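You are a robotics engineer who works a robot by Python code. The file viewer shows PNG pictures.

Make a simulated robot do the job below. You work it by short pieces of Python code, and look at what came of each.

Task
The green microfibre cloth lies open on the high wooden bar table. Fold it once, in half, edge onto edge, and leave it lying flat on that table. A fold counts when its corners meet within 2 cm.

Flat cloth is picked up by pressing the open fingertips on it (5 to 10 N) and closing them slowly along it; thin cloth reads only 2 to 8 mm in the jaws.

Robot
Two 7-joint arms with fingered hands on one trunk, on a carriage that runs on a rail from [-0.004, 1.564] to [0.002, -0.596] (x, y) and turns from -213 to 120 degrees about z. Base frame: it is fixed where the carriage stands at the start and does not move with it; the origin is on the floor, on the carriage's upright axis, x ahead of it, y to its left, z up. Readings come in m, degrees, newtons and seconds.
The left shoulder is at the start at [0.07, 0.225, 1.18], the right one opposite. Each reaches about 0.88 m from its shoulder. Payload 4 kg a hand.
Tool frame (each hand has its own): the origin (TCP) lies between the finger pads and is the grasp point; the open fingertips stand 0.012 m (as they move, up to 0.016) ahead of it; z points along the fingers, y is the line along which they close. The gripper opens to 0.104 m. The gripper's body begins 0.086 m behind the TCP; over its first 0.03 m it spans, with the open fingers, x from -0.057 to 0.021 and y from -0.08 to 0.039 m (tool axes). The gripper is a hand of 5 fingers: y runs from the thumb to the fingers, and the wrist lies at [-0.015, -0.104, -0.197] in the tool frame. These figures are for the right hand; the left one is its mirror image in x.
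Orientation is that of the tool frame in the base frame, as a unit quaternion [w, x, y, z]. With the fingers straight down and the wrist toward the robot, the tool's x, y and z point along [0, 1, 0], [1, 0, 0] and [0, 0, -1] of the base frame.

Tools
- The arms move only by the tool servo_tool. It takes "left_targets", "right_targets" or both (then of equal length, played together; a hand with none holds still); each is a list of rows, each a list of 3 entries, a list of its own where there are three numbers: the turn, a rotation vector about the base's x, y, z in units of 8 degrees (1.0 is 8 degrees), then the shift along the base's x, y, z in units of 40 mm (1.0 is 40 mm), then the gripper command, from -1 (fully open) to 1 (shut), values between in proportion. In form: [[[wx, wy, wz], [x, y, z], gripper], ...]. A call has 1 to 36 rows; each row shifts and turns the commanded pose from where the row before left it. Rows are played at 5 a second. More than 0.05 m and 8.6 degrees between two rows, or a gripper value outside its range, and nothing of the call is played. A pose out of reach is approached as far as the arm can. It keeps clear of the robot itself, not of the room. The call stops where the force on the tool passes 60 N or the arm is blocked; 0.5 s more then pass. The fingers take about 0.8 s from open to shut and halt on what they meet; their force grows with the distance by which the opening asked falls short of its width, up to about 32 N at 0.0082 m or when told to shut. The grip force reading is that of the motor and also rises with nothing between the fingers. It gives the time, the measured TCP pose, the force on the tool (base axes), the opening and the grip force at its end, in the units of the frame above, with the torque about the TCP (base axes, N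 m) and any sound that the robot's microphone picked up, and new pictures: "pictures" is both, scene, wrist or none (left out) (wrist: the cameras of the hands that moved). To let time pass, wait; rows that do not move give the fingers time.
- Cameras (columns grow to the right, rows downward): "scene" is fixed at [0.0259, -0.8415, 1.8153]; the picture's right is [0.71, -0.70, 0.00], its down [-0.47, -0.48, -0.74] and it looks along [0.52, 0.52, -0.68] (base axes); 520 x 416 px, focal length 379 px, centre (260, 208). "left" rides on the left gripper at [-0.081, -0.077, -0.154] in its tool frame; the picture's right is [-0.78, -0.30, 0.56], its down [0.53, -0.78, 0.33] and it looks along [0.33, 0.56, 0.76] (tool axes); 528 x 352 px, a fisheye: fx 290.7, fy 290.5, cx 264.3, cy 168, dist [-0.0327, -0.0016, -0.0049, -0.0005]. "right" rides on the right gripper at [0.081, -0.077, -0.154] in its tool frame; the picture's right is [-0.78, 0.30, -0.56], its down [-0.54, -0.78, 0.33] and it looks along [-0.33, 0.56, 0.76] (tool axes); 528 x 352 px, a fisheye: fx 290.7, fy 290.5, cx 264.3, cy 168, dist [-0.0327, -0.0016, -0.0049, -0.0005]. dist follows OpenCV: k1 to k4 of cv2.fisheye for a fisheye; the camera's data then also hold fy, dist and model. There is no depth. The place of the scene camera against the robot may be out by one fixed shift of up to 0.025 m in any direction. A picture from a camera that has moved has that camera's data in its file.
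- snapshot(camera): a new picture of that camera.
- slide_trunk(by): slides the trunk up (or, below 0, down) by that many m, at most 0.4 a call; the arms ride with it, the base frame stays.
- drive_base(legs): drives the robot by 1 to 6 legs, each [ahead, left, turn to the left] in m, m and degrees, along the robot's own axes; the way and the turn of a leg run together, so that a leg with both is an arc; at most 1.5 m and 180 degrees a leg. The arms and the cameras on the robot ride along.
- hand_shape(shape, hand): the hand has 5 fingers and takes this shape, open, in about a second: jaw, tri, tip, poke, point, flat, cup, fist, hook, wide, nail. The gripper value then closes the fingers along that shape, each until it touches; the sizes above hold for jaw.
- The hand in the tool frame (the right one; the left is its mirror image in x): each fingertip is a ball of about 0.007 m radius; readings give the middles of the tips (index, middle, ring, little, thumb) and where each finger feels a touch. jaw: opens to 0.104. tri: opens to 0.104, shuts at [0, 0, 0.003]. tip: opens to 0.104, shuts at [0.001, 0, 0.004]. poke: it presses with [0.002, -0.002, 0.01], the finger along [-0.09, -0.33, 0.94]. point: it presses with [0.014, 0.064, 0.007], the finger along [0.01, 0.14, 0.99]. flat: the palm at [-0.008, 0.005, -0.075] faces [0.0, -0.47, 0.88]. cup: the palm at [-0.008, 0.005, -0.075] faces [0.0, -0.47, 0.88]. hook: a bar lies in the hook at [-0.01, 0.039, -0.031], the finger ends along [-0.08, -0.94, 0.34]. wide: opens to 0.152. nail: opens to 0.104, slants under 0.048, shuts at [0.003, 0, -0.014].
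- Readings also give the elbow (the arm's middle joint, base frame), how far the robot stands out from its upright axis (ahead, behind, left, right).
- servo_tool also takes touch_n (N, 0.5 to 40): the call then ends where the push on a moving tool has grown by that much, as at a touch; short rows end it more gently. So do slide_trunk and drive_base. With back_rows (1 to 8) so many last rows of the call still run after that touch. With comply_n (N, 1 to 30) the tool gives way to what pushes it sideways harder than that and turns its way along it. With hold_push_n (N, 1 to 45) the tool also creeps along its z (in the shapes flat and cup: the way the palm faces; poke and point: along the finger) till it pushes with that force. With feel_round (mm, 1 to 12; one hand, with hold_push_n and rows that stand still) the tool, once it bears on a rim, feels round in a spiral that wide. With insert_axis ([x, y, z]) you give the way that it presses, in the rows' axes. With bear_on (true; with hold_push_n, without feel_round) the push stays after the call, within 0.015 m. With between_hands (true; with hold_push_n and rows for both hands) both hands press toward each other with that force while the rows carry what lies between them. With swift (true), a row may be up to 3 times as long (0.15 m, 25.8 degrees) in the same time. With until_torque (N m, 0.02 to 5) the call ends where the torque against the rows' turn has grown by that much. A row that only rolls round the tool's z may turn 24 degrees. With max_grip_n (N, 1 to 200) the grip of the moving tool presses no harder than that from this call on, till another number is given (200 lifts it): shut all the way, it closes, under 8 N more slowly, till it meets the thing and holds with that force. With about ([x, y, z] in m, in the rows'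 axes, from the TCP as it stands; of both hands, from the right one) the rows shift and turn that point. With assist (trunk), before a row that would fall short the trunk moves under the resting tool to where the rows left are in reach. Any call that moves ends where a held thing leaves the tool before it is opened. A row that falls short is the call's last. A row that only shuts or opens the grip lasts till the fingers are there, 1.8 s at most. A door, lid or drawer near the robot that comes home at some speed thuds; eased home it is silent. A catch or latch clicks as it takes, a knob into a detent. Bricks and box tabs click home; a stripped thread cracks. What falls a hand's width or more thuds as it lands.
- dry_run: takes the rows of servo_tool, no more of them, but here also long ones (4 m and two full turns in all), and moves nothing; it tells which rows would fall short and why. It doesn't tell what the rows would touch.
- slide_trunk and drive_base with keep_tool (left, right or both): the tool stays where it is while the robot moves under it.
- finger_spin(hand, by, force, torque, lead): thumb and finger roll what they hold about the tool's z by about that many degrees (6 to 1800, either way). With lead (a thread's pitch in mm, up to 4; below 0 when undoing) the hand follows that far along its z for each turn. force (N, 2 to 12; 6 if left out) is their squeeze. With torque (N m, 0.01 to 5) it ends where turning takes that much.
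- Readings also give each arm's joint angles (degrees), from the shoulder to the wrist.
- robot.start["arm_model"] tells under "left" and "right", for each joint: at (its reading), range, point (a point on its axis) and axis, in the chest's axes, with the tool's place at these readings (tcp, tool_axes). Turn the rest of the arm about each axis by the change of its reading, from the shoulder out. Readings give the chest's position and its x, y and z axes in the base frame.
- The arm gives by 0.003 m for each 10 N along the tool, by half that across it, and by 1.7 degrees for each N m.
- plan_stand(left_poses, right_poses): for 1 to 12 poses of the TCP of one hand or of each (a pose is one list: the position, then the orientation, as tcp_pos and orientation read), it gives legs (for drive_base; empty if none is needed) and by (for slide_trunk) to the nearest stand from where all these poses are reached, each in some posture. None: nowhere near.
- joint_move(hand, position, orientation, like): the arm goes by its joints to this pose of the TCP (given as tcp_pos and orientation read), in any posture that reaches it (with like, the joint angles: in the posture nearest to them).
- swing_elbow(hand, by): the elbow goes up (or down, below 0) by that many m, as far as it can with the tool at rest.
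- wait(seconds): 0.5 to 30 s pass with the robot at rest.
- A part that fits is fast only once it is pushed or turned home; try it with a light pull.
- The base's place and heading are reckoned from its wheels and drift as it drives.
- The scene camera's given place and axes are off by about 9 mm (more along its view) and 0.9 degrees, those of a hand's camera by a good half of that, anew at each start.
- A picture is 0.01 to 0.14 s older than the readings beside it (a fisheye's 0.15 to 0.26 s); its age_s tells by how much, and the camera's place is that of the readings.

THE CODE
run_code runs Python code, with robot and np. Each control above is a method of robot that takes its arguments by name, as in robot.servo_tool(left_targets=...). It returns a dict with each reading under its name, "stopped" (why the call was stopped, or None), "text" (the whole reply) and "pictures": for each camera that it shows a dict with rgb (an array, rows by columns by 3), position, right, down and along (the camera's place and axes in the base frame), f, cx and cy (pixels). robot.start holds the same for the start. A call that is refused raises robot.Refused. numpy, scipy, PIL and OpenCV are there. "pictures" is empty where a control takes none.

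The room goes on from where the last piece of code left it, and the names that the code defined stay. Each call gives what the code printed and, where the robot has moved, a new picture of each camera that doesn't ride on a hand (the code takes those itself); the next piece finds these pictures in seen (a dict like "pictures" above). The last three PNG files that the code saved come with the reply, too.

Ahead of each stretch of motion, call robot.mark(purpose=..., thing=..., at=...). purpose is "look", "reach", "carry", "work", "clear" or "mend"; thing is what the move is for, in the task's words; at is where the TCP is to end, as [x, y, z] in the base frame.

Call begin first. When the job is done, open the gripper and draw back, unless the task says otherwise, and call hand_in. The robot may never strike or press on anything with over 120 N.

Request:
begin()

```text
The code runs in /workdir/runs/start0.
clock: 0.0
left_tcp_pos: [0.6258, -0.0067, 1.1259]
left_orientation: [-0.001, 0.707, 0.707, -0.001]
left_force: [-0.1, 0.3, 0.7]
left_moment: [-0.02, 0.04, -0.04]
left_grip_width: 0.1037
left_finger_force: 0.1
left_shape: jaw
left_fingertips: [[-0.0056, 0.0582, 0.003], [0.0116, 0.0586, 0.0051], [0.0272, 0.0596, 0.0003], [0.0429, 0.0571, -0.0185], [-0.0001, -0.0592, 0.0017]]
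left_joint angles: [71.7, -4.2, -34.2, 83.2, 17.2, -113.9, 38.2]
left_elbow: [0.3939, 0.1907, 1.0909]
right_tcp_pos: [0.3553, -0.4451, 1.1431]
right_orientation: [0.0, 0.707, 0.708, 0.0]
right_force: [0.6, -0.2, -0.2]
right_moment: [0.01, -0.01, 0.0]
right_grip_width: 0.1036
right_finger_force: 0.0
right_shape: jaw
right_fingertips: [[0.0061, 0.058, 0.0031], [-0.0111, 0.0588, 0.0044], [-0.0276, 0.0597, 0.0006], [-0.0424, 0.0572, -0.0191], [-0.0005, -0.0591, 0.0025]]
right_joint angles: [0.5, 70.8, 51.0, 125.6, 84.6, -109.3, 21.2]
right_elbow: [0.0855, -0.5489, 1.0828]
trunk travel left (down, up): [-0.675, 0.265]
robot x, y, heading: [-0.0013, 0.0009, -0.2]
stands out: [0.701, 0.228, 1.784, 0.817]
chest position: [0.0008, -0.0004, 1.1807]
chest axes: [[1.0, 0.0, 0.0], [0.0, 1.0, 0.0], [0.0, 0.0, 1.0]]
at 0 s; pictures: scene
```

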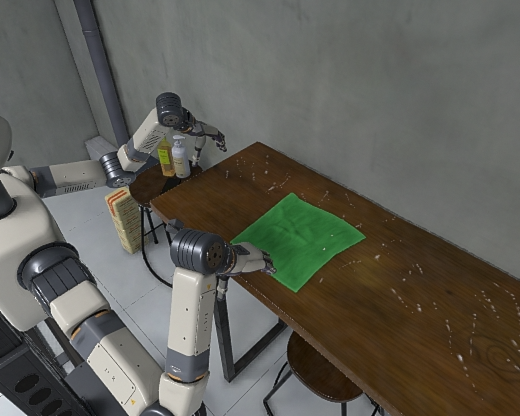

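```python
import numpy as np, cv2
from PIL import Image
print(robot.start.keys())
for k,v in robot.start.items():
    if k not in('pictures','text'): print(k,v)
P={}
for c in ['scene','left','right']:
    r=robot.snapshot(camera=c)
    p=r['pictures'][c]; P[c]=p
    print(c,{k:v for k,v in p.items() if k!='rgb'})
    im=Image.fromarray(p['rgb']); im.resize((im.width*2,im.height*2),Image.LANCZOS).save(f'{c}0.png')
```

```text
dict_keys(['stopped', 'text', 'clock', 'left_tcp_pos', 'left_orientation', 'left_force', 'left_moment', 'left_grip_width', 'left_finger_force', 'left_shape', 'left_fingertips', 'left_joint angles', 'left_elbow', 'right_tcp_pos', 'right_orientation', 'right_force', 'right_moment', 'right_grip_width', 'right_finger_force', 'right_shape', 'right_fingertips', 'right_joint angles', 'right_elbow', 'trunk travel left (down, up)', 'robot x, y, heading', 'stands out', 'chest position', 'chest axes', 'pictures', 'arm_model'])
stopped None
clock 0.0
left_tcp_pos [0.6258, -0.0067, 1.1259]
left_orientation [-0.001, 0.707, 0.707, -0.001]
left_force [-0.1, 0.3, 0.7]
left_moment [-0.02, 0.04, -0.04]
left_grip_width 0.1037
left_finger_force 0.1
left_shape jaw
left_fingertips [[-0.0056, 0.0582, 0.003], [0.0116, 0.0586, 0.0051], [0.0272, 0.0596, 0.0003], [0.0429, 0.0571, -0.0185], [-0.0001, -0.0592, 0.0017]]
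left_joint angles [71.7, -4.2, -34.2, 83.2, 17.2, -113.9, 38.2]
left_elbow [0.3939, 0.1907, 1.0909]
right_tcp_pos [0.3553, -0.4451, 1.1431]
right_orientation [0.0, 0.707, 0.708, 0.0]
right_force [0.6, -0.2, -0.2]
right_moment [0.01, -0.01, 0.0]
right_grip_width 0.1036
right_finger_force 0.0
right_shape jaw
right_fingertips [[0.0061, 0.058, 0.0031], [-0.0111, 0.0588, 0.0044], [-0.0276, 0.0597, 0.0006], [-0.0424, 0.0572, -0.0191], [-0.0005, -0.0591, 0.0025]]
right_joint angles [0.5, 70.8, 51.0, 125.6, 84.6, -109.3, 21.2]
right_elbow [0.0855, -0.5489, 1.0828]
trunk travel left (down, up) [-0.675, 0.265]
robot x, y, heading [-0.0013, 0.0009, -0.2]
stands out [0.701, 0.228, 1.784, 0.817]
chest position [0.0008, -0.0004, 1.1807]
chest axes [[1.0, 0.0, 0.0], [0.0, 1.0, 0.0], [0.0, 0.0, 1.0]]
arm_model {'left': {'at': [71.74, -4.19, -34.22, 83.2, 17.23, -113.88, 38.21], 'range': [[-66.0, 170.0], [-23.0, 147.0], [-147.0, 147.0], [2.0, 144.0], [-164.0, 164.0], [-115.0, 115.0], [-172.0, 172.0]], 'point': [[0.07, 0.155, 0.0], [0.07, 0.225, 0.0], [0.1666, 0.2175, -0.0319], [0.3964, 0.1889, -0.0903], [0.4485, 0.1309, -0.021], [0.5205, 0.0078, 0.1434], [0.5536, 0.0078, 0.0995]], 'axis': [[0.0, -1.0, 0.0], [0.3133, 0.0, 0.9497], [-0.9471, 0.0731, 0.3124], [-0.2336, -0.8247, -0.5151], [-0.3306, 0.5655, -0.7555], [-0.4939, -0.7859, -0.3721], [-0.6016, -0.0002, 0.7988]], 'slides': [False, False, False, False, False, False, False], 'tcp': [0.6249, -0.0071, -0.0539], 'tool_axes': [[-0.0003, 1.0, 0.0], [1.0, 0.0003, -0.0003], [-0.0003, 0.0, -1.0]]}, 'right': {'at': [0.55, 70.79, 51.05, 125.59, 84.62, -109.29, 21.21], 'range': [[-66.0, 170.0], [-23.0, 147.0], [-147.0, 147.0], [2.0, 144.0], [-164.0, 164.0], [-115.0, 115.0], [-172.0, 172.0]], 'point': [[0.07, -0.155, 0.0], [0.07, -0.225, 0.0], [0.0703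, -0.3213, -0.0336], [0.0835, -0.5512, -0.0971], [0.1423, -0.5346, -0.0125], [0.2519, -0.4603, 0.1602], [0.285, -0.4602, 0.1162]], 'axis': [[0.0, -1.0, 0.0], [-1.0, 0.0, -0.0096], [0.0032, -0.9443, -0.329], [-0.7834, -0.2068, 0.5862], [0.5036, 0.3415, 0.7936], [0.2893, -0.9322, 0.2176], [0.6019, 0.0004, -0.7986]], 'slides': [False, False, False, False, False, False, False], 'tcp': [0.3564, -0.4452, -0.0371], 'tool_axes': [[-0.0004, 1.0, 0.0002], [1.0, 0.0004, 0.0001], [0.0001, 0.0002, -1.0]]}}
scene {'position': array([ 0.0259, -0.8415,  1.8153]), 'right': array([ 0.7125, -0.7016,  0.    ]), 'down': array([-0.4745, -0.4819, -0.7366]), 'along': array([ 0.5168,  0.5249, -0.6763]), 'f': 379.2, 'cx': 260.0, 'cy': 208.0, 'age_s': 0.04}
left {'position': array([ 0.549 , -0.0881,  1.2806]), 'right': array([-0.2967, -0.7761, -0.5565]), 'down': array([-0.7772,  0.5349, -0.3315]), 'along': array([ 0.5549,  0.3341, -0.7618]), 'f': 290.7, 'cx': 264.3, 'cy': 168.0, 'fy': 290.5, 'dist': array([-0.0327, -0.0016, -0.0049, -0.0005]), 'model': 'fisheye', 'age_s': 0.202}
right {'position': array([ 0.2786, -0.3637,  1.2969]), 'right': array([ 0.2966, -0.777 ,  0.5551]), 'down': array([-0.7771, -0.5344, -0.3327]), 'along': array([ 0.5552, -0.3327, -0.7623]), 'f': 290.7, 'cx': 264.3, 'cy': 168.0, 'fy': 290.5, 'dist': array([-0.0327, -0.0016, -0.0049, -0.0005]), 'model': 'fisheye', 'age_s': 0.231}
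at 0 s; pictures: scene0.png, left0.png, right0.png
```

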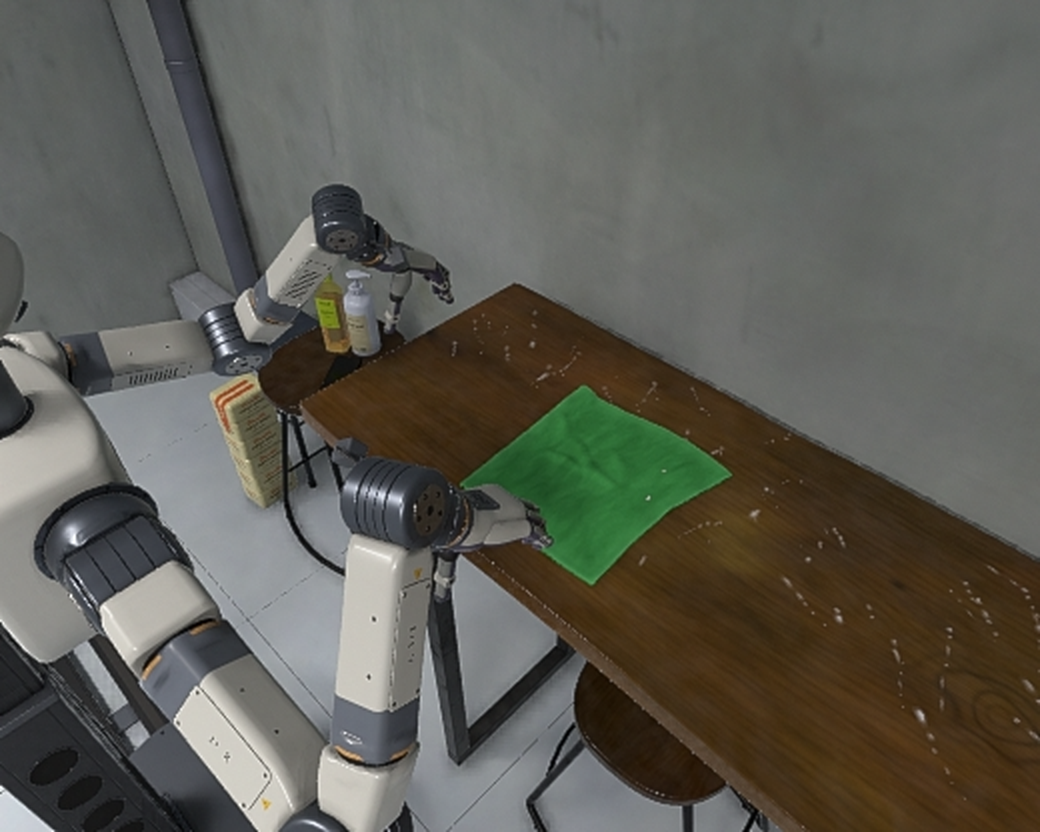

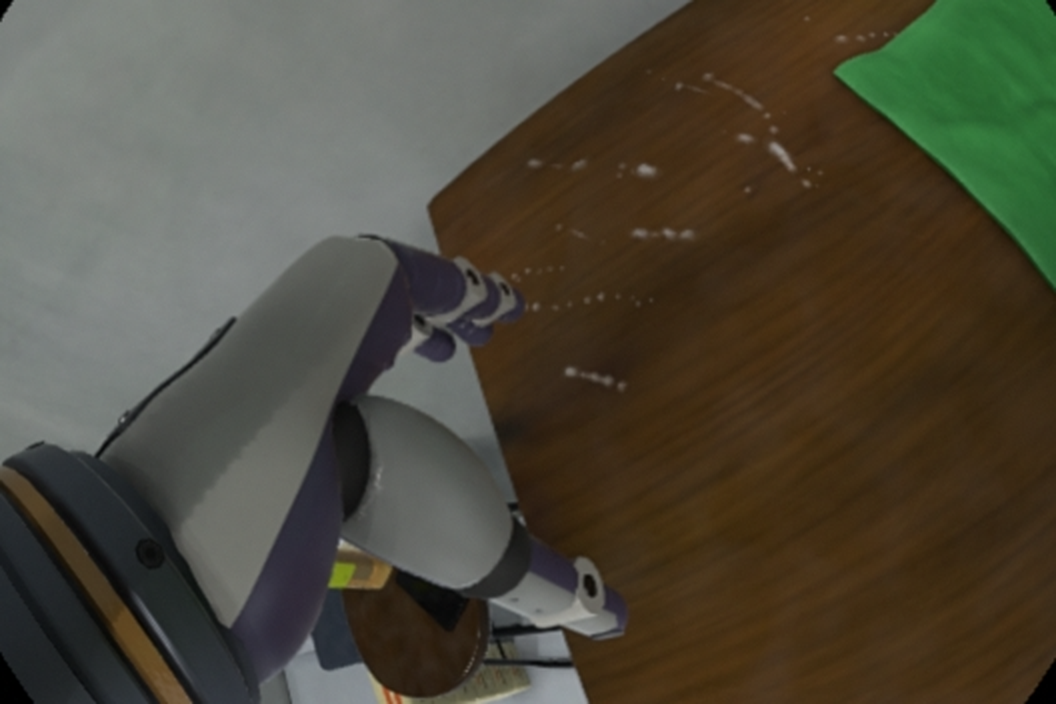

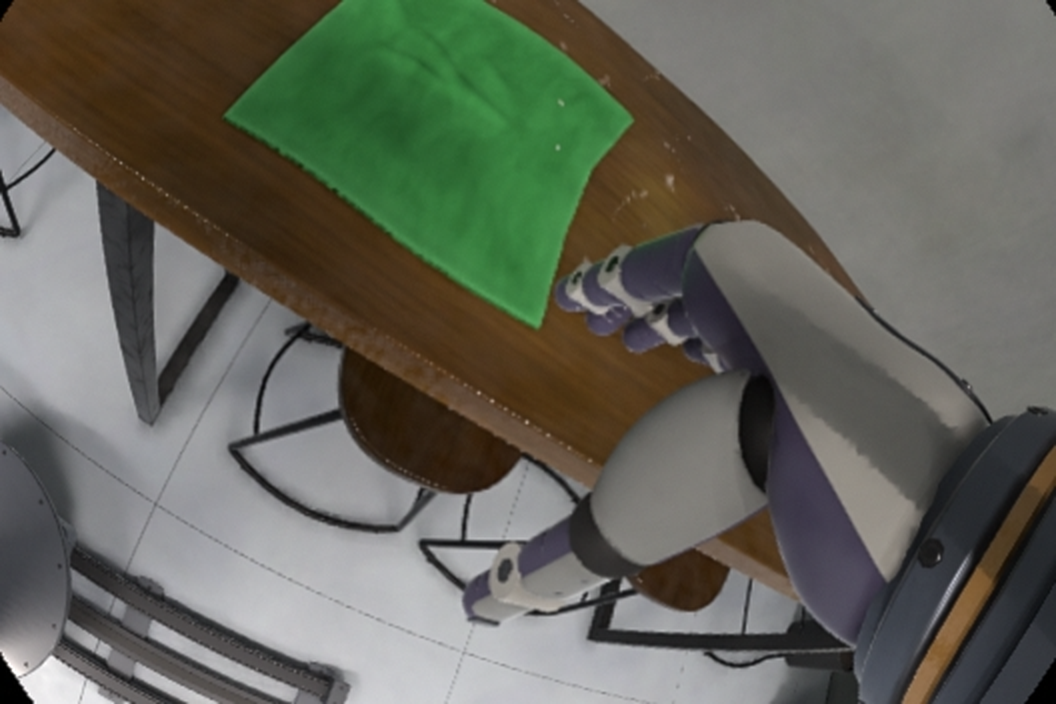

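```python
def ray(p,u,v):
    if p.get('model')=='fisheye':
        K=np.array([[p['f'],0,p['cx']],[0,p['fy'],p['cy']],[0,0,1.]])
        x,y=cv2.fisheye.undistortPoints(np.array([[[u,v]]],float),K,np.array(p['dist'],float))[0,0]
    else: x,y=(u-p['cx'])/p['f'],(v-p['cy'])/p['f']
    d=x*p['right']+y*p['down']+p['along']; return np.array(p['position']),d/np.linalg.norm(d)
def onz(p,u,v,z):
    o,d=ray(p,u,v); return o+d*(z-o[2])/d[2]
def proj(p,X):
    X=np.atleast_2d(X)-p['position']; c=np.stack([X@p['right'],X@p['down'],X@p['along']],1)
    if p.get('model')=='fisheye':
        r=np.hypot(c[:,0],c[:,1]); th=np.arctan2(r,c[:,2]); k=p['dist']
        td=th*(1+k[0]*th**2+k[1]*th**4+k[2]*th**6+k[3]*th**8)
        return np.stack([p['f']*td*c[:,0]/r+p['cx'],p['fy']*td*c[:,1]/r+p['cy']],1)
    return np.stack([p['f']*c[:,0]/c[:,2]+p['cx'],p['f']*c[:,1]/c[:,2]+p['cy']],1)
def tri(rs):
    A=0;b=0
    for o,d in rs:
        M=np.eye(3)-np.outer(d,d);A=A+M;b=b+M@o
    X=np.linalg.solve(A,b)
    return X,[np.linalg.norm(np.cross(X-o,d)) for o,d in rs]
def h(u,v): return (u-0.5)/2,(v-0.5)/2
pairs={'FL':(('scene',584,386),('left',834,71)),'FR':(('scene',732,474),('right',634,120)),'NR':(('scene',592,584),('right',538,327)),'NL':(('scene',461,484),('right',224,117)),'tab':(('scene',516,283),('left',428,207)),
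'spot':(('scene',648,497),('right',558,147)),'spot2':(('scene',754,514),('right',670,182)),'spot3':(('scene',533,345),('left',647,170))}
for k,v in pairs.items():
    print(k,*tri([ray(P[c],*h(u,w)) for c,u,w in v]))
def ortho(p,z,x0=0.35,x1=1.1,y0=-0.75,y1=0.15,s=1000):
    xs=x1-np.arange(int((x1-x0)*s))/s; ys=y1-np.arange(int((y1-y0)*s))/s
    X,Y=np.meshgrid(xs,ys,indexing='ij')
    uv=proj(p,np.stack([X.ravel(),Y.ravel(),np.full(X.size,z)],1)).reshape(*X.shape,2).astype(np.float32)
    return cv2.remap(p['rgb'],uv[...,0],uv[...,1],cv2.INTER_CUBIC)
Image.fromarray(P['scene']['rgb'][170:310,210:390]).resize((1080,840),Image.BICUBIC).save('crop.png')
```

```text
FL [ 0.78346941 -0.2269231   0.99962921] [np.float64(0.004711943492004446), np.float64(0.004711943492004375)]
FR [ 0.7825818  -0.51431328  1.00616952] [np.float64(0.004855386422197499), np.float64(0.0048553864221973645)]
NR [ 0.49837504 -0.49661824  0.99990643] [np.float64(0.005996968694338729), np.float64(0.005996968694338699)]
NL [ 0.49129932 -0.24757471  1.00290967] [np.float64(0.006782800982261514), np.float64(0.006782800982261548)]
tab [0.91782967 0.07610728 1.00175447] [np.float64(0.003388263812621592), np.float64(0.0033882638126216435)]
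spot [ 0.66198252 -0.45500268  1.00523864] [np.float64(0.0059644065505633555), np.float64(0.005964406550563497)]
spot2 [ 0.74547275 -0.57726892  1.0006658 ] [np.float64(0.005183932492410296), np.float64(0.005183932492410221)]
spot3 [ 0.8057757  -0.0849672   0.99697044] [np.float64(0.004961199065801782), np.float64(0.004961199065801898)]
at 0 s; pictures: crop.png
```

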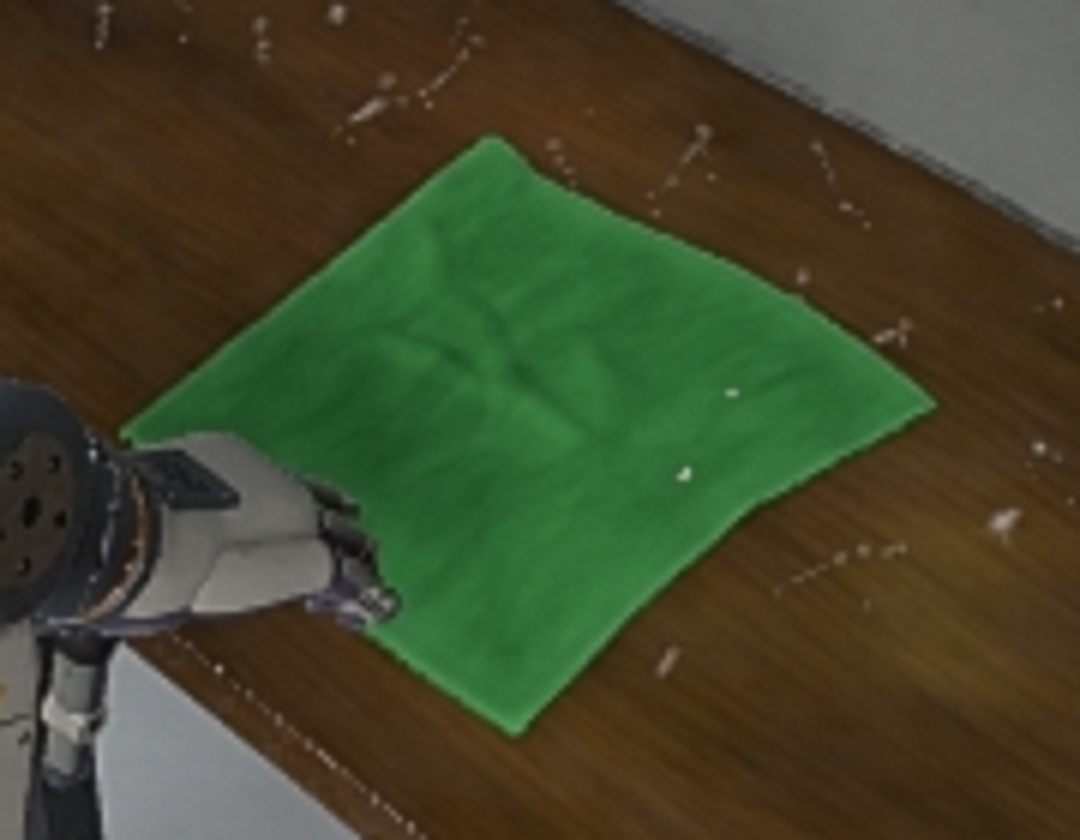

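```python
def grid(im,x0=0.35,x1=1.1,y0=-0.75,y1=0.15,s=1000,st=0.05):
    im=im.copy()
    for x in np.arange(np.ceil(x0/st)*st,x1,st):
        r=int(round((x1-x)*s)); cv2.line(im,(0,r),(im.shape[1],r),(120,120,120),1); cv2.putText(im,f'{x:.2f}',(2,r-2),0,0.4,(255,255,0),1)
    for y in np.arange(np.ceil(y0/st)*st,y1,st):
        c=int(round((y1-y)*s)); cv2.line(im,(c,0),(c,im.shape[0]),(120,120,120),1); cv2.putText(im,f'{y:.2f}',(c+2,12),0,0.4,(255,255,0),1)
    return im
B=dict(x0=0.38,x1=0.95,y0=-0.65,y1=-0.1,s=1500)
for c in P: Image.fromarray(grid(ortho(P[c],1.0,**B),**B)).save(f'o_{c}.png')
for k,v in pairs.items():
    print(k,[(c,onz(P[c],*h(u,w),1.002).round(3)) for c,u,w in v])
```

```text
FL [('scene', array([ 0.775, -0.231,  1.002])), ('left', array([ 0.788, -0.227,  1.002]))]
FR [('scene', array([ 0.781, -0.516,  1.002])), ('right', array([ 0.798, -0.516,  1.002]))]
NR [('scene', array([ 0.49 , -0.5  ,  1.002])), ('right', array([ 0.504, -0.496,  1.002]))]
NL [('scene', array([ 0.485, -0.253,  1.002])), ('right', array([ 0.5  , -0.243,  1.002]))]
tab [('scene', array([0.913, 0.072, 1.002])), ('left', array([0.923, 0.078, 1.002]))]
spot [('scene', array([ 0.658, -0.458,  1.002])), ('right', array([ 0.675, -0.455,  1.002]))]
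spot2 [('scene', array([ 0.738, -0.581,  1.002])), ('right', array([ 0.752, -0.577,  1.002]))]
spot3 [('scene', array([ 0.794, -0.093,  1.002])), ('left', array([ 0.808, -0.085,  1.002]))]
at 0 s; pictures: o_scene.png, o_left.png, o_right.png
```

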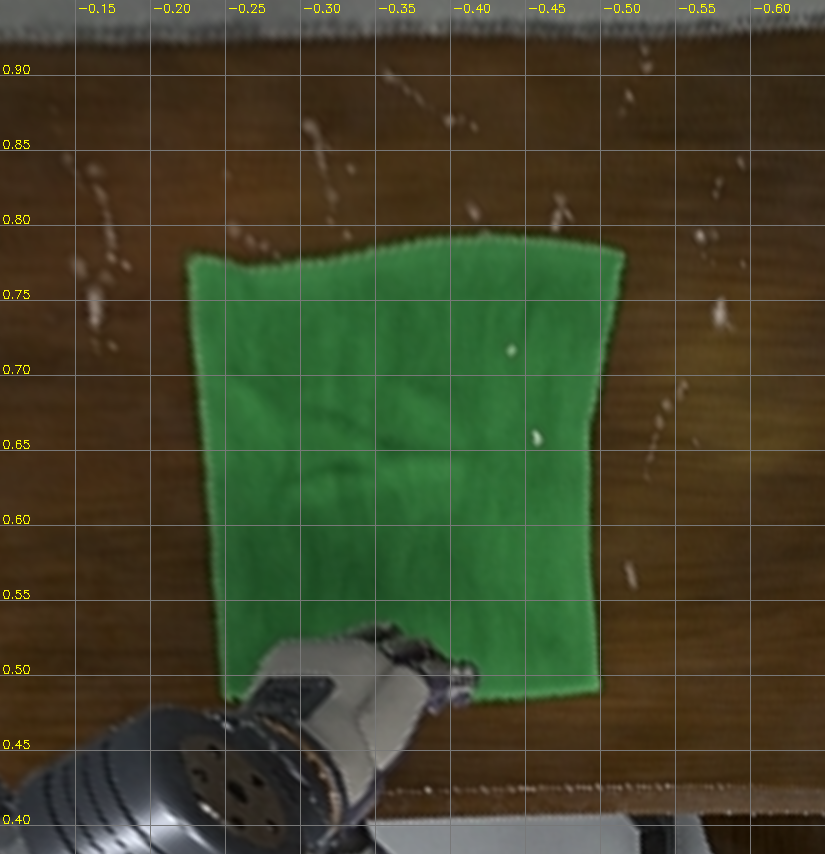

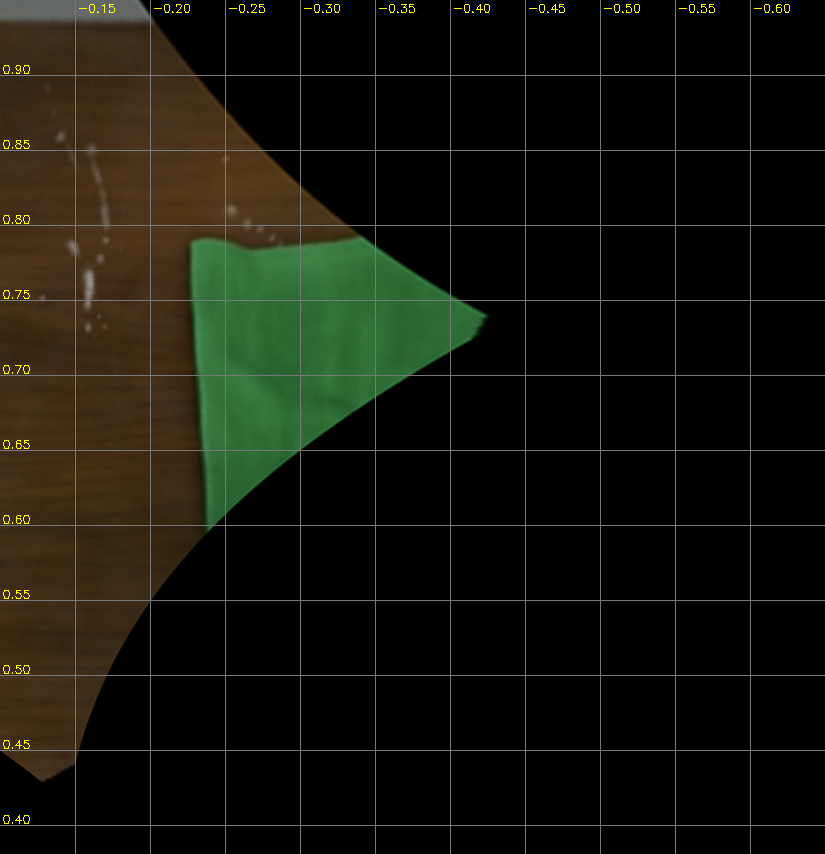

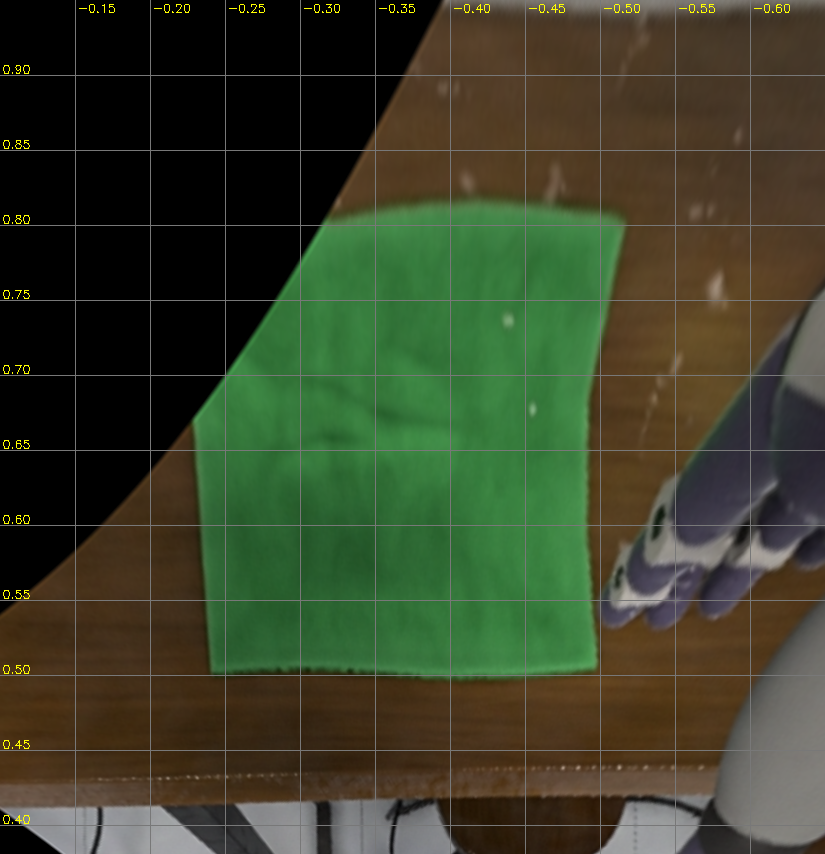

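```python
def avg(c,n=8):
    ps=[robot.snapshot(camera=c)['pictures'][c] for _ in range(n)]
    p=dict(ps[-1]); p['rgb']=np.mean([q['rgb'].astype(np.float32) for q in ps],0); return p
PA={c:avg(c) for c in ['scene','right','left']}
def enh(a,lo=60,hi=175):
    g=np.clip((a[...,1].astype(float)-lo)/(hi-lo),0,1)*255; return g.astype(np.uint8)
Image.fromarray(cv2.resize(enh(PA['right']['rgb'][0:180,100:330]),None,fx=5,fy=5,interpolation=cv2.INTER_CUBIC)).save('a.png')
Image.fromarray(cv2.resize(enh(PA['scene']['rgb'][180:300,220:375],60,150),None,fx=7,fy=7,interpolation=cv2.INTER_CUBIC)).save('b.png')
Image.fromarray(cv2.resize(enh(PA['left']['rgb'][0:160,400:528],50,150),None,fx=6,fy=6,interpolation=cv2.INTER_CUBIC)).save('c.png')
```

```text
at 0 s; pictures: a.png, b.png, c.png
```

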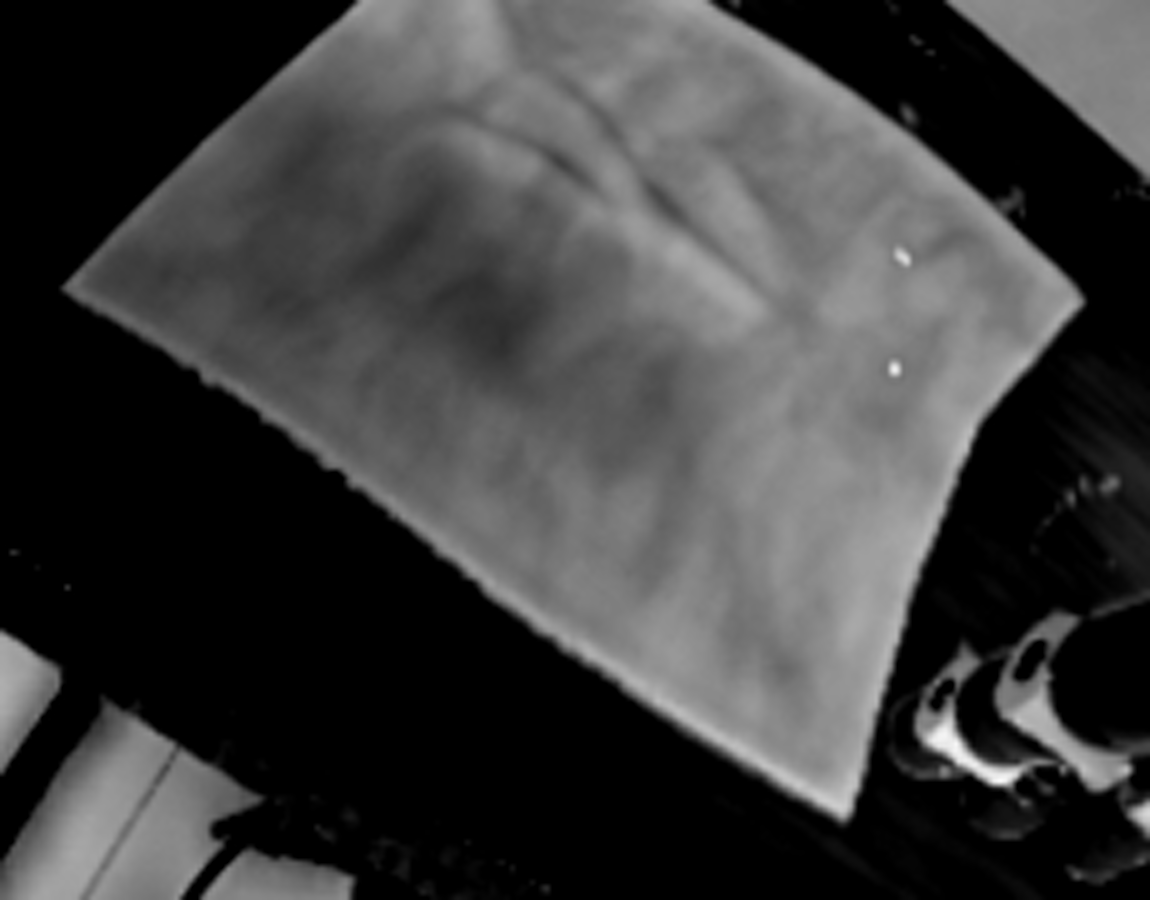

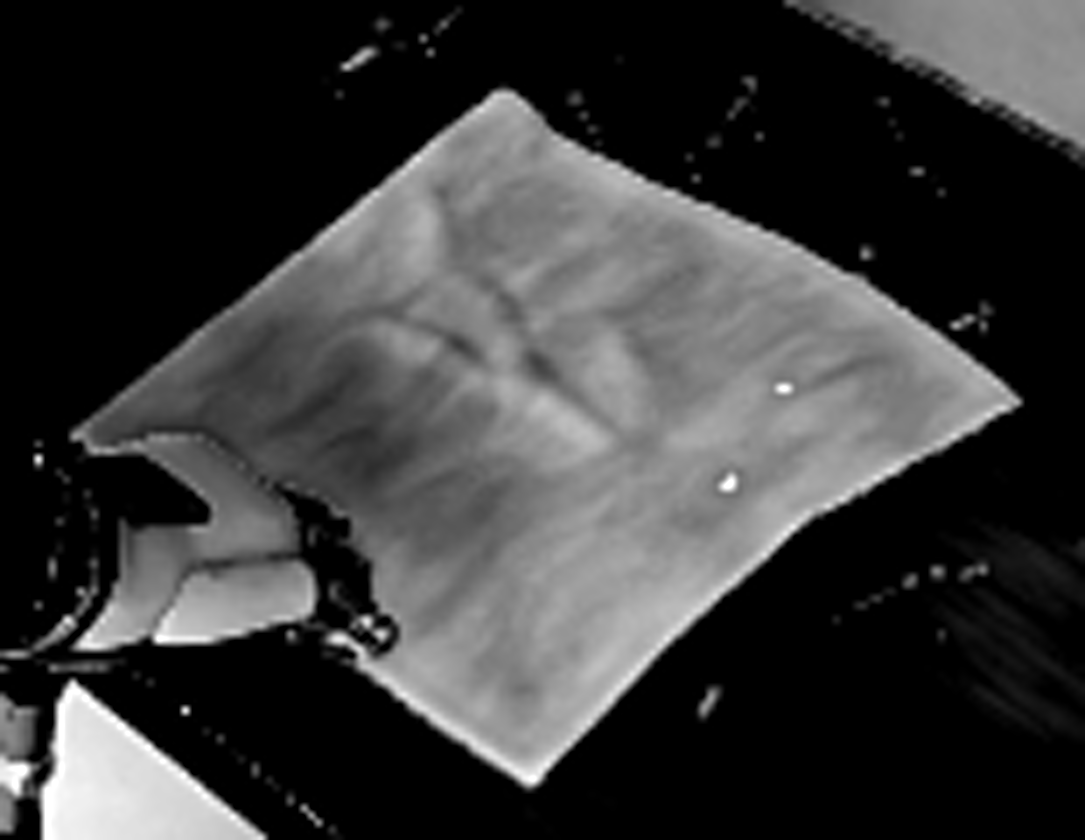

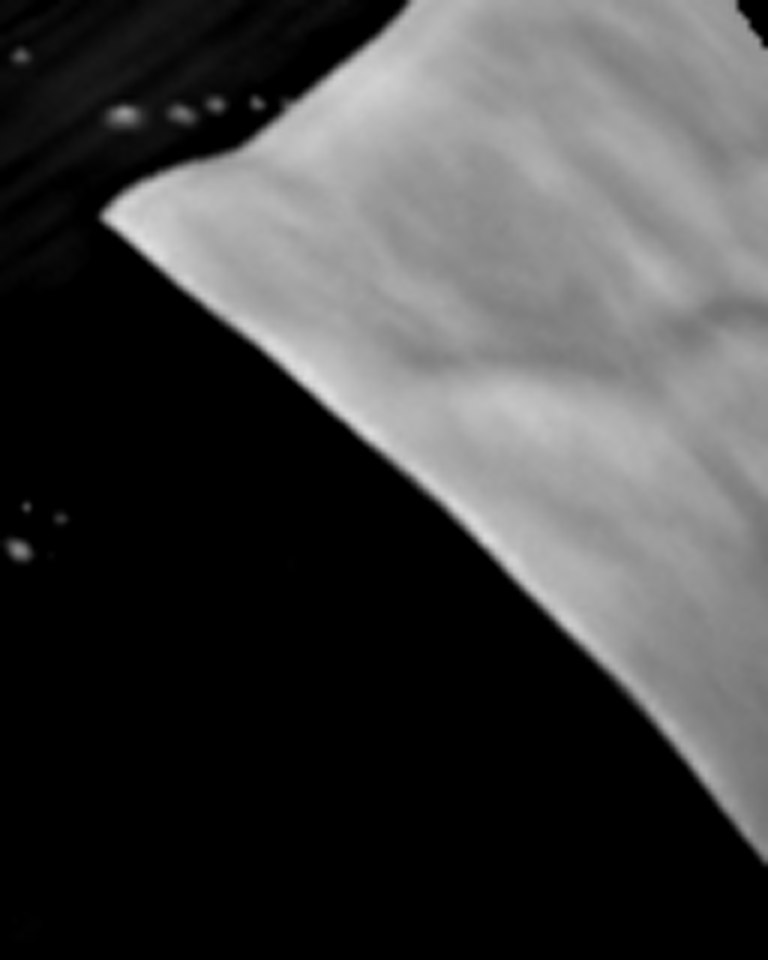

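```python
from scipy.spatial.transform import Rotation as Rot
from scipy.optimize import least_squares
AM=robot.start['arm_model']
def fk(side,q):
    m=AM[side]; R=np.eye(3); t=np.zeros(3); pts=[]
    for i in range(7):
        p=np.array(m['point'][i]); a=np.array(m['axis'][i]); a=a/np.linalg.norm(a)
        pts.append(R@p+t)
        Ri=Rot.from_rotvec(a*np.radians(q[i]-m['at'][i])).as_matrix()
        t=R@(p-Ri@p)+t; R=R@Ri
    return R@np.array(m['tcp'])+t, R@np.array(m['tool_axes']).T, np.array(pts)
def Rz(d): return Rot.from_euler('z',d,degrees=True).as_matrix()
def Rx(d): return Rot.from_euler('x',d,degrees=True).as_matrix()
def Ry(d): return Rot.from_euler('y',d,degrees=True).as_matrix()
R0=np.array([[0,1,0],[1,0,0],[0,0,-1.]]).T
def quat(R):
    x,y,z,w=Rot.from_matrix(R).as_quat(); return [w,x,y,z]
def Rq(q): return Rot.from_quat([q[1],q[2],q[3],q[0]]).as_matrix()
def ik(side,pos,R,stand,q0=None):
    y,hd,zc=stand; Rc=Rz(hd); c=np.array([0,y,zc])
    p=Rc.T@(np.array(pos)-c); Rl=Rc.T@R
    rg=np.array(AM[side]['range']); q0=np.array(AM[side]['at']) if q0 is None else q0
    mid=rg.mean(1); hw=(rg[:,1]-rg[:,0])/2
    def f(q):
        t,Rr,_=fk(side,q)
        return np.r_[(t-p)*1000,Rot.from_matrix(Rr@Rl.T).as_rotvec()*300,0.5*((q-mid)/hw)**3]
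    s=least_squares(f,np.clip(q0,rg[:,0]+.1,rg[:,1]-.1),bounds=(rg[:,0],rg[:,1]),max_nfev=60)
    el=Rc@fk(side,s.x)[2][3]+c
    return s.x,np.linalg.norm(s.fun[:6]),el
RL=Rz(-90)@R0; RR=Rz(90)@R0
lp=[[0.77,-0.371,1.012],[0.77,-0.45,1.18],[0.77,-0.26,1.02]]; rp=[[0.53,y,z] for _,y,z in lp]
try:
    r=robot.plan_stand(left_poses=[p+quat(RL) for p in lp],right_poses=[p+quat(RR) for p in rp]); print(r['text'] if r else r)
except Exception as e: print(e)
np.set_printoptions(precision=3,suppress=True,linewidth=160)
for st in [(-0.3,-35,1.3),(-0.35,-30,1.3),(-0.35,-35,1.38),(-0.4,-30,1.25)]:
    print(st)
    for s,ps,R in (('left',lp,RL),('right',rp,RR)):
        q=None
        for p in ps:
            q,e,el=ik(s,p,R,st,q); print('  ',s,p,q.round(0),round(e,1),el)
```

```text
legs: None
by: None
(-0.3, -35, 1.3)
   left [0.77, -0.371, 1.012] [ 59.  40. -33.  50.  81. -80. -61.] 0.0 [ 0.501 -0.122  1.174]
   left [0.77, -0.45, 1.18] [ 84.  33. -50.  41.  87. -86. -51.] 0.0 [ 0.526 -0.182  1.284]
   left [0.77, -0.26, 1.02] [ 59.  57. -48.  55. 101. -77. -67.] 0.0 [ 0.49  -0.03   1.209]
   right [0.53, -0.371, 1.012] [ 75. -18. -81.  45. 104. -74. -69.] 0.0 [ 0.25  -0.601  1.22 ]
   right [0.53, -0.45, 1.18] [ 92. -10. -76.  47. 116. -87. -66.] 0.0 [ 0.245 -0.65   1.317]
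   right [0.53, -0.26, 1.02] [ 78. -23. -90.  51. 109. -62. -58.] 26.5 [ 0.26  -0.572  1.238]
(-0.35, -30, 1.3)
   left [0.77, -0.371, 1.012] [ 61.  37. -34.  46.  81. -82. -66.] 0.0 [ 0.489 -0.147  1.179]
   left [0.77, -0.45, 1.18] [ 86.  32. -55.  39.  92. -86. -54.] 0.0 [ 0.514 -0.198  1.292]
   left [0.77, -0.26, 1.02] [ 64.  53. -51.  48. 102. -80. -73.] 0.0 [ 0.478 -0.064  1.214]
   right [0.53, -0.371, 1.012] [ 74. -15. -81.  51. 101. -70. -61.] 0.0 [ 0.272 -0.643  1.214]
   right [0.53, -0.45, 1.18] [ 91.  -6. -75.  56. 113. -83. -57.] 0.0 [ 0.267 -0.699  1.309]
   right [0.53, -0.26, 1.02] [ 78. -23. -90.  52. 107. -59. -53.] 25.7 [ 0.282 -0.598  1.237]
(-0.35, -35, 1.38)
   left [0.77, -0.371, 1.012] [ 50.  41. -29.  45.  82. -76. -71.] 0.0 [ 0.485 -0.154  1.225]
   left [0.77, -0.45, 1.18] [ 72.  41. -46.  50.  88. -82. -53.] 0.0 [ 0.519 -0.18   1.309]
   left [0.77, -0.26, 1.02] [ 48.  55. -38.  46. 100. -76. -79.] 0.0 [ 0.476 -0.078  1.254]
   right [0.53, -0.371, 1.012] [ 69. -23. -90.  39. 107. -64. -73.] 10.0 [ 0.248 -0.614  1.271]
   right [0.53, -0.45, 1.18] [ 84. -14. -79.  49. 111. -79. -65.] 0.0 [ 0.251 -0.679  1.35 ]
   right [0.53, -0.26, 1.02] [ 66. -23. -90.  54.  96. -55. -57.] 58.0 [ 0.243 -0.61   1.255]
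(-0.4, -30, 1.25)
   left [0.77, -0.371, 1.012] [ 58.  36. -12.  51.  66. -96. -67.] 0.0 [ 0.485 -0.195  1.121]
   left [0.77, -0.45, 1.18] [ 86.  33. -40.  40.  81. -97. -55.] 0.0 [ 0.514 -0.234  1.247]
   left [0.77, -0.26, 1.02] [ 67.  58. -50.  48. 103. -87. -74.] 0.0 [ 0.472 -0.09   1.187]
   right [0.53, -0.371, 1.012] [ 80. -21. -82.  49. 105. -70. -56.] 0.0 [ 0.284 -0.661  1.199]
   right [0.53, -0.45, 1.18] [ 97. -13. -75.  50. 118. -83. -54.] 0.0 [ 0.276 -0.71   1.298]
   right [0.53, -0.26, 1.02] [ 84. -23. -90.  59. 109. -55. -45.] 53.2 [ 0.287 -0.651  1.218]
at 0 s; pictures: scene
```

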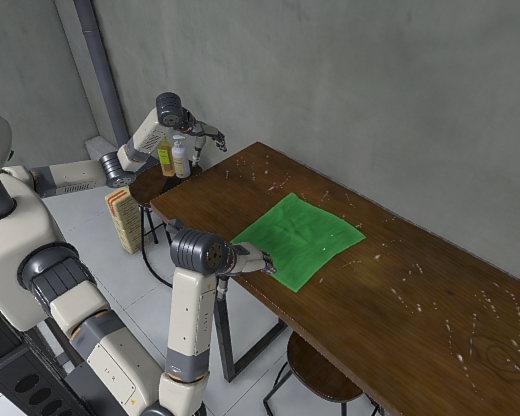

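```python
def poses(side,tilt,lean,dy0=0.0,xs=(0.765,0.535)):
    R=Ry(-tilt)@(RL if side=='left' else RR); x=xs[0] if side=='left' else xs[1]
    return [([x,-0.371,1.012],R),([x,-0.371+dy0,1.15],R),([x,-0.55+dy0,1.025],Rx(lean)@R)]
print((Ry(-10)@RL)[:,2],(Rx(20)@RL)[:,2])
def score(st,tilt,lean,dy0,verbose=False):
    worst=1e9
    for s in('left','right'):
        q=np.array([60,40,-33,50,81,-80,-61.]) if s=='left' else np.array([75,-10,-80,50,104,-74,-69.])
        for p,R in poses(s,tilt,lean,dy0):
            q,e,el=ik(s,p,R,st,q); rg=np.array(AM[s]['range'])
            m=min(np.min(q-rg[:,0]),np.min(rg[:,1]-q),q[3]-25)-e*2
            worst=min(worst,m)
            if verbose: print('  ',s,p,q.round(0),round(e,1),el)
    return worst
res=[]
import itertools,time
t=time.time()
for y,hd,zc in itertools.product([-0.15,-0.22,-0.29,-0.36],[-25,-32,-39],[1.25,1.33]):
    for tilt in (0,10):
        res.append((round(score((y,hd,zc),tilt,20,0.0),1),y,hd,zc,tilt))
res.sort(reverse=True); print(res[:16],time.time()-t)
print([r for r in res if r[4]==0][:6])
b=res[0]; score(b[1:4],b[4],20,0,True)
```

```text
[ 0.174  0.    -0.985] [ 0.     0.342 -0.94 ]
[(np.float64(5.4), -0.36, -32, 1.25, 10), (np.float64(0.1), -0.36, -32, 1.33, 10), (np.float64(-4.9), -0.29, -39, 1.25, 10), (np.float64(-10.6), -0.36, -39, 1.25, 10), (np.float64(-14.4), -0.36, -39, 1.33, 10), (np.float64(-19.5), -0.29, -39, 1.33, 10), (np.float64(-40.3), -0.36, -25, 1.25, 10), (np.float64(-44.8), -0.36, -32, 1.25, 0), (np.float64(-49.0), -0.36, -25, 1.33, 10), (np.float64(-53.2), -0.36, -32, 1.33, 0), (np.float64(-54.8), -0.29, -32, 1.25, 10), (np.float64(-57.8), -0.29, -39, 1.25, 0), (np.float64(-58.2), -0.36, -39, 1.25, 0), (np.float64(-62.5), -0.36, -39, 1.33, 0), (np.float64(-63.6), -0.29, -32, 1.33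, 10), (np.float64(-66.2), -0.29, -39, 1.33, 0)] 62.02736735343933
[(np.float64(-44.8), -0.36, -32, 1.25, 0), (np.float64(-53.2), -0.36, -32, 1.33, 0), (np.float64(-57.8), -0.29, -39, 1.25, 0), (np.float64(-58.2), -0.36, -39, 1.25, 0), (np.float64(-62.5), -0.36, -39, 1.33, 0), (np.float64(-66.2), -0.29, -39, 1.33, 0)]
   left [0.765, -0.371, 1.012] [ 59.  51. -42.  67.  88. -73. -58.] 0.0 [ 0.483 -0.093  1.148]
   left [0.765, -0.371, 1.15] [ 79.  52. -50.  65.  92. -84. -52.] 0.0 [ 0.501 -0.102  1.22 ]
   left [0.765, -0.55, 1.025] [ 84.  17. -67.  30.  75. -78. -52.] 0.0 [ 0.501 -0.313  1.222]
   right [0.535, -0.371, 1.012] [ 79. -14. -82.  62.  99. -64. -56.] 0.0 [ 0.264 -0.674  1.19 ]
   right [0.535, -0.371, 1.15] [ 95. -15. -78.  59. 111. -70. -53.] 0.0 [ 0.269 -0.67   1.283]
   right [0.535, -0.55, 1.025] [ 70.   7. -65.  59. 115. -75. -81.] 0.0 [ 0.202 -0.776  1.141]
at 0 s; pictures: none, as the robot has not moved
```

```python
def ik(side,pos,R,stand,q0=None,it=40):
    y,hd,zc=stand; Rc=Rz(hd); c=np.array([0,y,zc])
    p=Rc.T@(np.array(pos)-c); Rl=Rc.T@R; m=AM[side]
    rg=np.array(m['range']); q=np.array(m['at'] if q0 is None else q0,float); mid=rg.mean(1); hw=(rg[:,1]-rg[:,0])/2
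    A=np.array(m['axis']); A=A/np.linalg.norm(A,axis=1)[:,None]; Pn=np.array(m['point']); at=np.array(m['at'])
    for k in range(it):
        Rr=np.eye(3); t=np.zeros(3); ax=[];pt=[]
        for i in range(7):
            ax.append(Rr@A[i]); pt.append(Rr@Pn[i]+t)
            Ri=cv2.Rodrigues(A[i]*np.radians(q[i]-at[i]))[0]; t=Rr@(Pn[i]-Ri@Pn[i])+t; Rr=Rr@Ri
        T=Rr@np.array(m['tcp'])+t; RT=Rr@np.array(m['tool_axes']).T; ax=np.array(ax);pt=np.array(pt)
        e=np.r_[p-T,0.3*cv2.Rodrigues(Rl@RT.T)[0].ravel()]
        J=np.vstack([np.cross(ax,T-pt).T,0.3*ax.T])
        Jp=J.T@np.linalg.inv(J@J.T+1e-4*np.eye(6))
        g=-((q-mid)/hw)**7/hw*20
        dq=Jp@e; dq=dq*min(1,0.3/(np.abs(dq).max()+1e-9))
        if k<it-6: dq=dq+(np.eye(7)-Jp@J)@np.clip(g,-.15,.15)
        q=np.clip(q+np.degrees(dq),rg[:,0],rg[:,1])
    return q,np.linalg.norm(e)*1000,Rc@pt[3]+c
res=[]; t=time.time()
for y,hd,zc in itertools.product([-0.25,-0.3,-0.35,-0.4],[-25,-30,-35],[1.22,1.28]):
    for tilt,lean,dy0 in ((0,0,0.06),(0,12,0.06),(8,12,0.06),(8,12,0.03)):
        res.append((float(round(score((y,hd,zc),tilt,lean,dy0),1)),y,hd,zc,tilt,lean,dy0))
res.sort(reverse=True); print(time.time()-t)
for key in ((0,0,0.06),(0,12,0.06),(8,12,0.06),(8,12,0.03)):
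    rr=[r for r in res if r[4:]==key][:3]; print(rr); b=rr[0]; score(b[1:4],*b[4:],True)
```

```text
14.010310411453247
[(-1.7, -0.3, -30, 1.22, 0, 0, 0.06), (-3.5, -0.35, -25, 1.22, 0, 0, 0.06), (-3.8, -0.25, -35, 1.22, 0, 0, 0.06)]
   left [0.765, -0.371, 1.012] [ 71.  35. -43.  48.  85. -84. -56.] 0.0 [ 0.504 -0.117  1.143]
   left [0.765, -0.311, 1.15] [ 90.  43. -56.  46.  97. -93. -54.] 0.0 [ 0.509 -0.082  1.23 ]
   left [0.765, -0.49000000000000005, 1.025] [ 85.  18. -60.  23.  93. -76. -60.] 0.0 [ 0.501 -0.228  1.199]
   right [0.535, -0.371, 1.012] [ 83.  -9. -79.  55. 109. -76. -60.] 0.0 [ 0.271 -0.632  1.183]
   right [0.535, -0.311, 1.15] [100. -19. -78.  45. 120. -81. -55.] 0.0 [ 0.281 -0.575  1.277]
   right [0.535, -0.49000000000000005, 1.025] [ 85.   2. -79.  54. 114. -82. -69.] 0.0 [ 0.246 -0.693  1.194]
[(-16.7, -0.4, -25, 1.28, 0, 12, 0.06), (-26.5, -0.35, -25, 1.22, 0, 12, 0.06), (-26.9, -0.35, -30, 1.28, 0, 12, 0.06)]
   left [0.765, -0.371, 1.012] [ 66.  36. -41.  44.  87. -83. -68.] 0.0 [ 0.478 -0.163  1.179]
   left [0.765, -0.311, 1.15] [ 83.  45. -54.  45.  98. -93. -65.] 0.0 [ 0.483 -0.123  1.26 ]
   left [0.765, -0.49000000000000005, 1.025] [ 82.  17. -65.  23.  89. -79. -63.] 0.0 [ 0.491 -0.291  1.241]
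   right [0.535, -0.371, 1.012] [ 77. -14. -83.  54. 103. -67. -54.] 0.0 [ 0.299 -0.675  1.211]
   right [0.535, -0.311, 1.15] [ 94. -23. -80.  45. 114. -73. -48.] 8.4 [ 0.308 -0.625  1.303]
   right [0.535, -0.49000000000000005, 1.025] [ 73.   4. -75.  62. 112. -71. -67.] 0.0 [ 0.263 -0.775  1.183]
[(6.7, -0.35, -25, 1.22, 8, 12, 0.06), (6.0, -0.35, -25, 1.28, 8, 12, 0.06), (5.4, -0.3, -30, 1.22, 8, 12, 0.06)]
   left [0.765, -0.371, 1.012] [ 68.  36. -42.  56.  82. -80. -59.] 0.0 [ 0.481 -0.115  1.13 ]
   left [0.765, -0.311, 1.15] [ 87.  43. -53.  53.  94. -90. -58.] 0.0 [ 0.486 -0.083  1.218]
   left [0.765, -0.49000000000000005, 1.025] [ 86.  16. -66.  32.  84. -77. -56.] 0.0 [ 0.491 -0.246  1.203]
   right [0.535, -0.371, 1.012] [ 82.  -3. -80.  70. 100. -66. -50.] 0.0 [ 0.288 -0.692  1.175]
   right [0.535, -0.311, 1.15] [ 99. -13. -78.  60. 112. -71. -45.] 0.0 [ 0.301 -0.635  1.274]
   right [0.535, -0.49000000000000005, 1.025] [ 76.  13. -71.  72. 112. -69. -66.] 0.0 [ 0.24  -0.776  1.146]
[(8.7, -0.4, -25, 1.28, 8, 12, 0.03), (8.4, -0.35, -30, 1.28, 8, 12, 0.03), (7.6, -0.4, -25, 1.22, 8, 12, 0.03)]
   left [0.765, -0.371, 1.012] [ 60.  41. -39.  57.  84. -77. -66.] 0.0 [ 0.464 -0.135  1.16 ]
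   left [0.765, -0.34099999999999997, 1.15] [ 77.  47. -48.  58.  92. -87. -60.] 0.0 [ 0.477 -0.113  1.238]
   left [0.765, -0.52, 1.025] [ 78.  19. -62.  37.  80. -74. -57.] 0.0 [ 0.491 -0.274  1.222]
   right [0.535, -0.371, 1.012] [ 77. -10. -84.  64.  96. -60. -50.] 0.0 [ 0.294 -0.701  1.206]
   right [0.535, -0.34099999999999997, 1.15] [ 93. -14. -81.  61. 107. -66. -45.] 0.0 [ 0.306 -0.677  1.299]
   right [0.535, -0.52, 1.025] [ 71.  11. -74.  71. 109. -65. -68.] 0.0 [ 0.239 -0.812  1.175]
at 0 s; pictures: none, as the robot has not moved
```

```python
p=P['right']
for n,(u,v,z) in {'stool foot':(230,447,0),'stool foot2':(400,528,0),'stool ring':(300,505,0.0),'table leg':(148,422,0),'base edge':(70,560,0.2),'rail':(345,690,0.03)}.items(): print(n,onz(p,*h(u,v),z))
for s in('left','right'):
    q=np.array(AM[s]['at']); pos=robot.start[s+'_tcp_pos']
    for f in (0,.25,.5,.75,1):
        q,e,el=ik(s,pos,R0,(-0.35*f,-27*f,1.25),q); print(s,f,q.round(0),round(e,1),el)
print(score((-0.35,-27,1.25),8,12,0.04,True))
```

```text
stool foot [ 0.521 -0.36   0.   ]
stool foot2 [ 0.552 -0.796  0.   ]
stool ring [ 0.488 -0.559  0.   ]
table leg [ 0.465 -0.17   0.   ]
base edge [ 0.127 -0.184  0.2  ]
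rail [ 0.136 -0.808  0.03 ]
left 0 [ 78.  11. -61.  87.  41. -99.  59.] 0.0 [0.402 0.274 1.189]
left 0.25 [ 87.  39. -74. 102.  56. -90.  65.] 0.0 [0.395 0.291 1.241]
left 0.5 [ 90.  63. -77. 111.  62. -84.  60.] 0.0 [0.356 0.274 1.254]
left 0.75 [ 88.  87. -75. 114.  68. -77.  48.] 0.0 [0.298 0.228 1.254]
left 1 [ 85. 107. -74. 110.  76. -69.  32.] 0.0 [0.24  0.15  1.263]
right 0 [-30.  66.  66. 131.  81. -94.  18.] 0.0 [ 0.015 -0.542  1.14 ]
right 0.25 [-22.  88.  44. 139.  81. -79.  43.] 0.0 [ 0.017 -0.659  1.247]
right 0.5 [-29. 123.  45. 141.  81. -57.  70.] 0.0 [ 0.057 -0.704  1.417]
right 0.75 [-46. 146.  68. 137.  79. -61.  87.] 0.0 [ 0.13  -0.738  1.446]
right 1 [-57. 147.  83. 131.  77. -71.  96.] 146.4 [ 0.105 -0.845  1.411]
   left [0.765, -0.371, 1.012] [ 63.  39. -40.  59.  82. -78. -60.] 0.0 [ 0.48  -0.112  1.142]
   left [0.765, -0.331, 1.15] [ 81.  45. -50.  58.  92. -87. -56.] 0.0 [ 0.491 -0.088  1.224]
   left [0.765, -0.51, 1.025] [ 82.  16. -63.  32.  81. -75. -55.] 0.0 [ 0.494 -0.261  1.214]
   right [0.535, -0.371, 1.012] [ 79.  -6. -81.  67.  99. -64. -53.] 0.0 [ 0.28  -0.684  1.189]
   right [0.535, -0.331, 1.15] [ 95. -12. -79.  61. 110. -70. -48.] 0.0 [ 0.292 -0.65   1.284]
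   right [0.535, -0.51, 1.025] [ 74.  12. -71.  68. 111. -70. -71.] 0.0 [ 0.227 -0.774  1.161]
6.6700095116480105
at 0 s; pictures: none, as the robot has not moved
```

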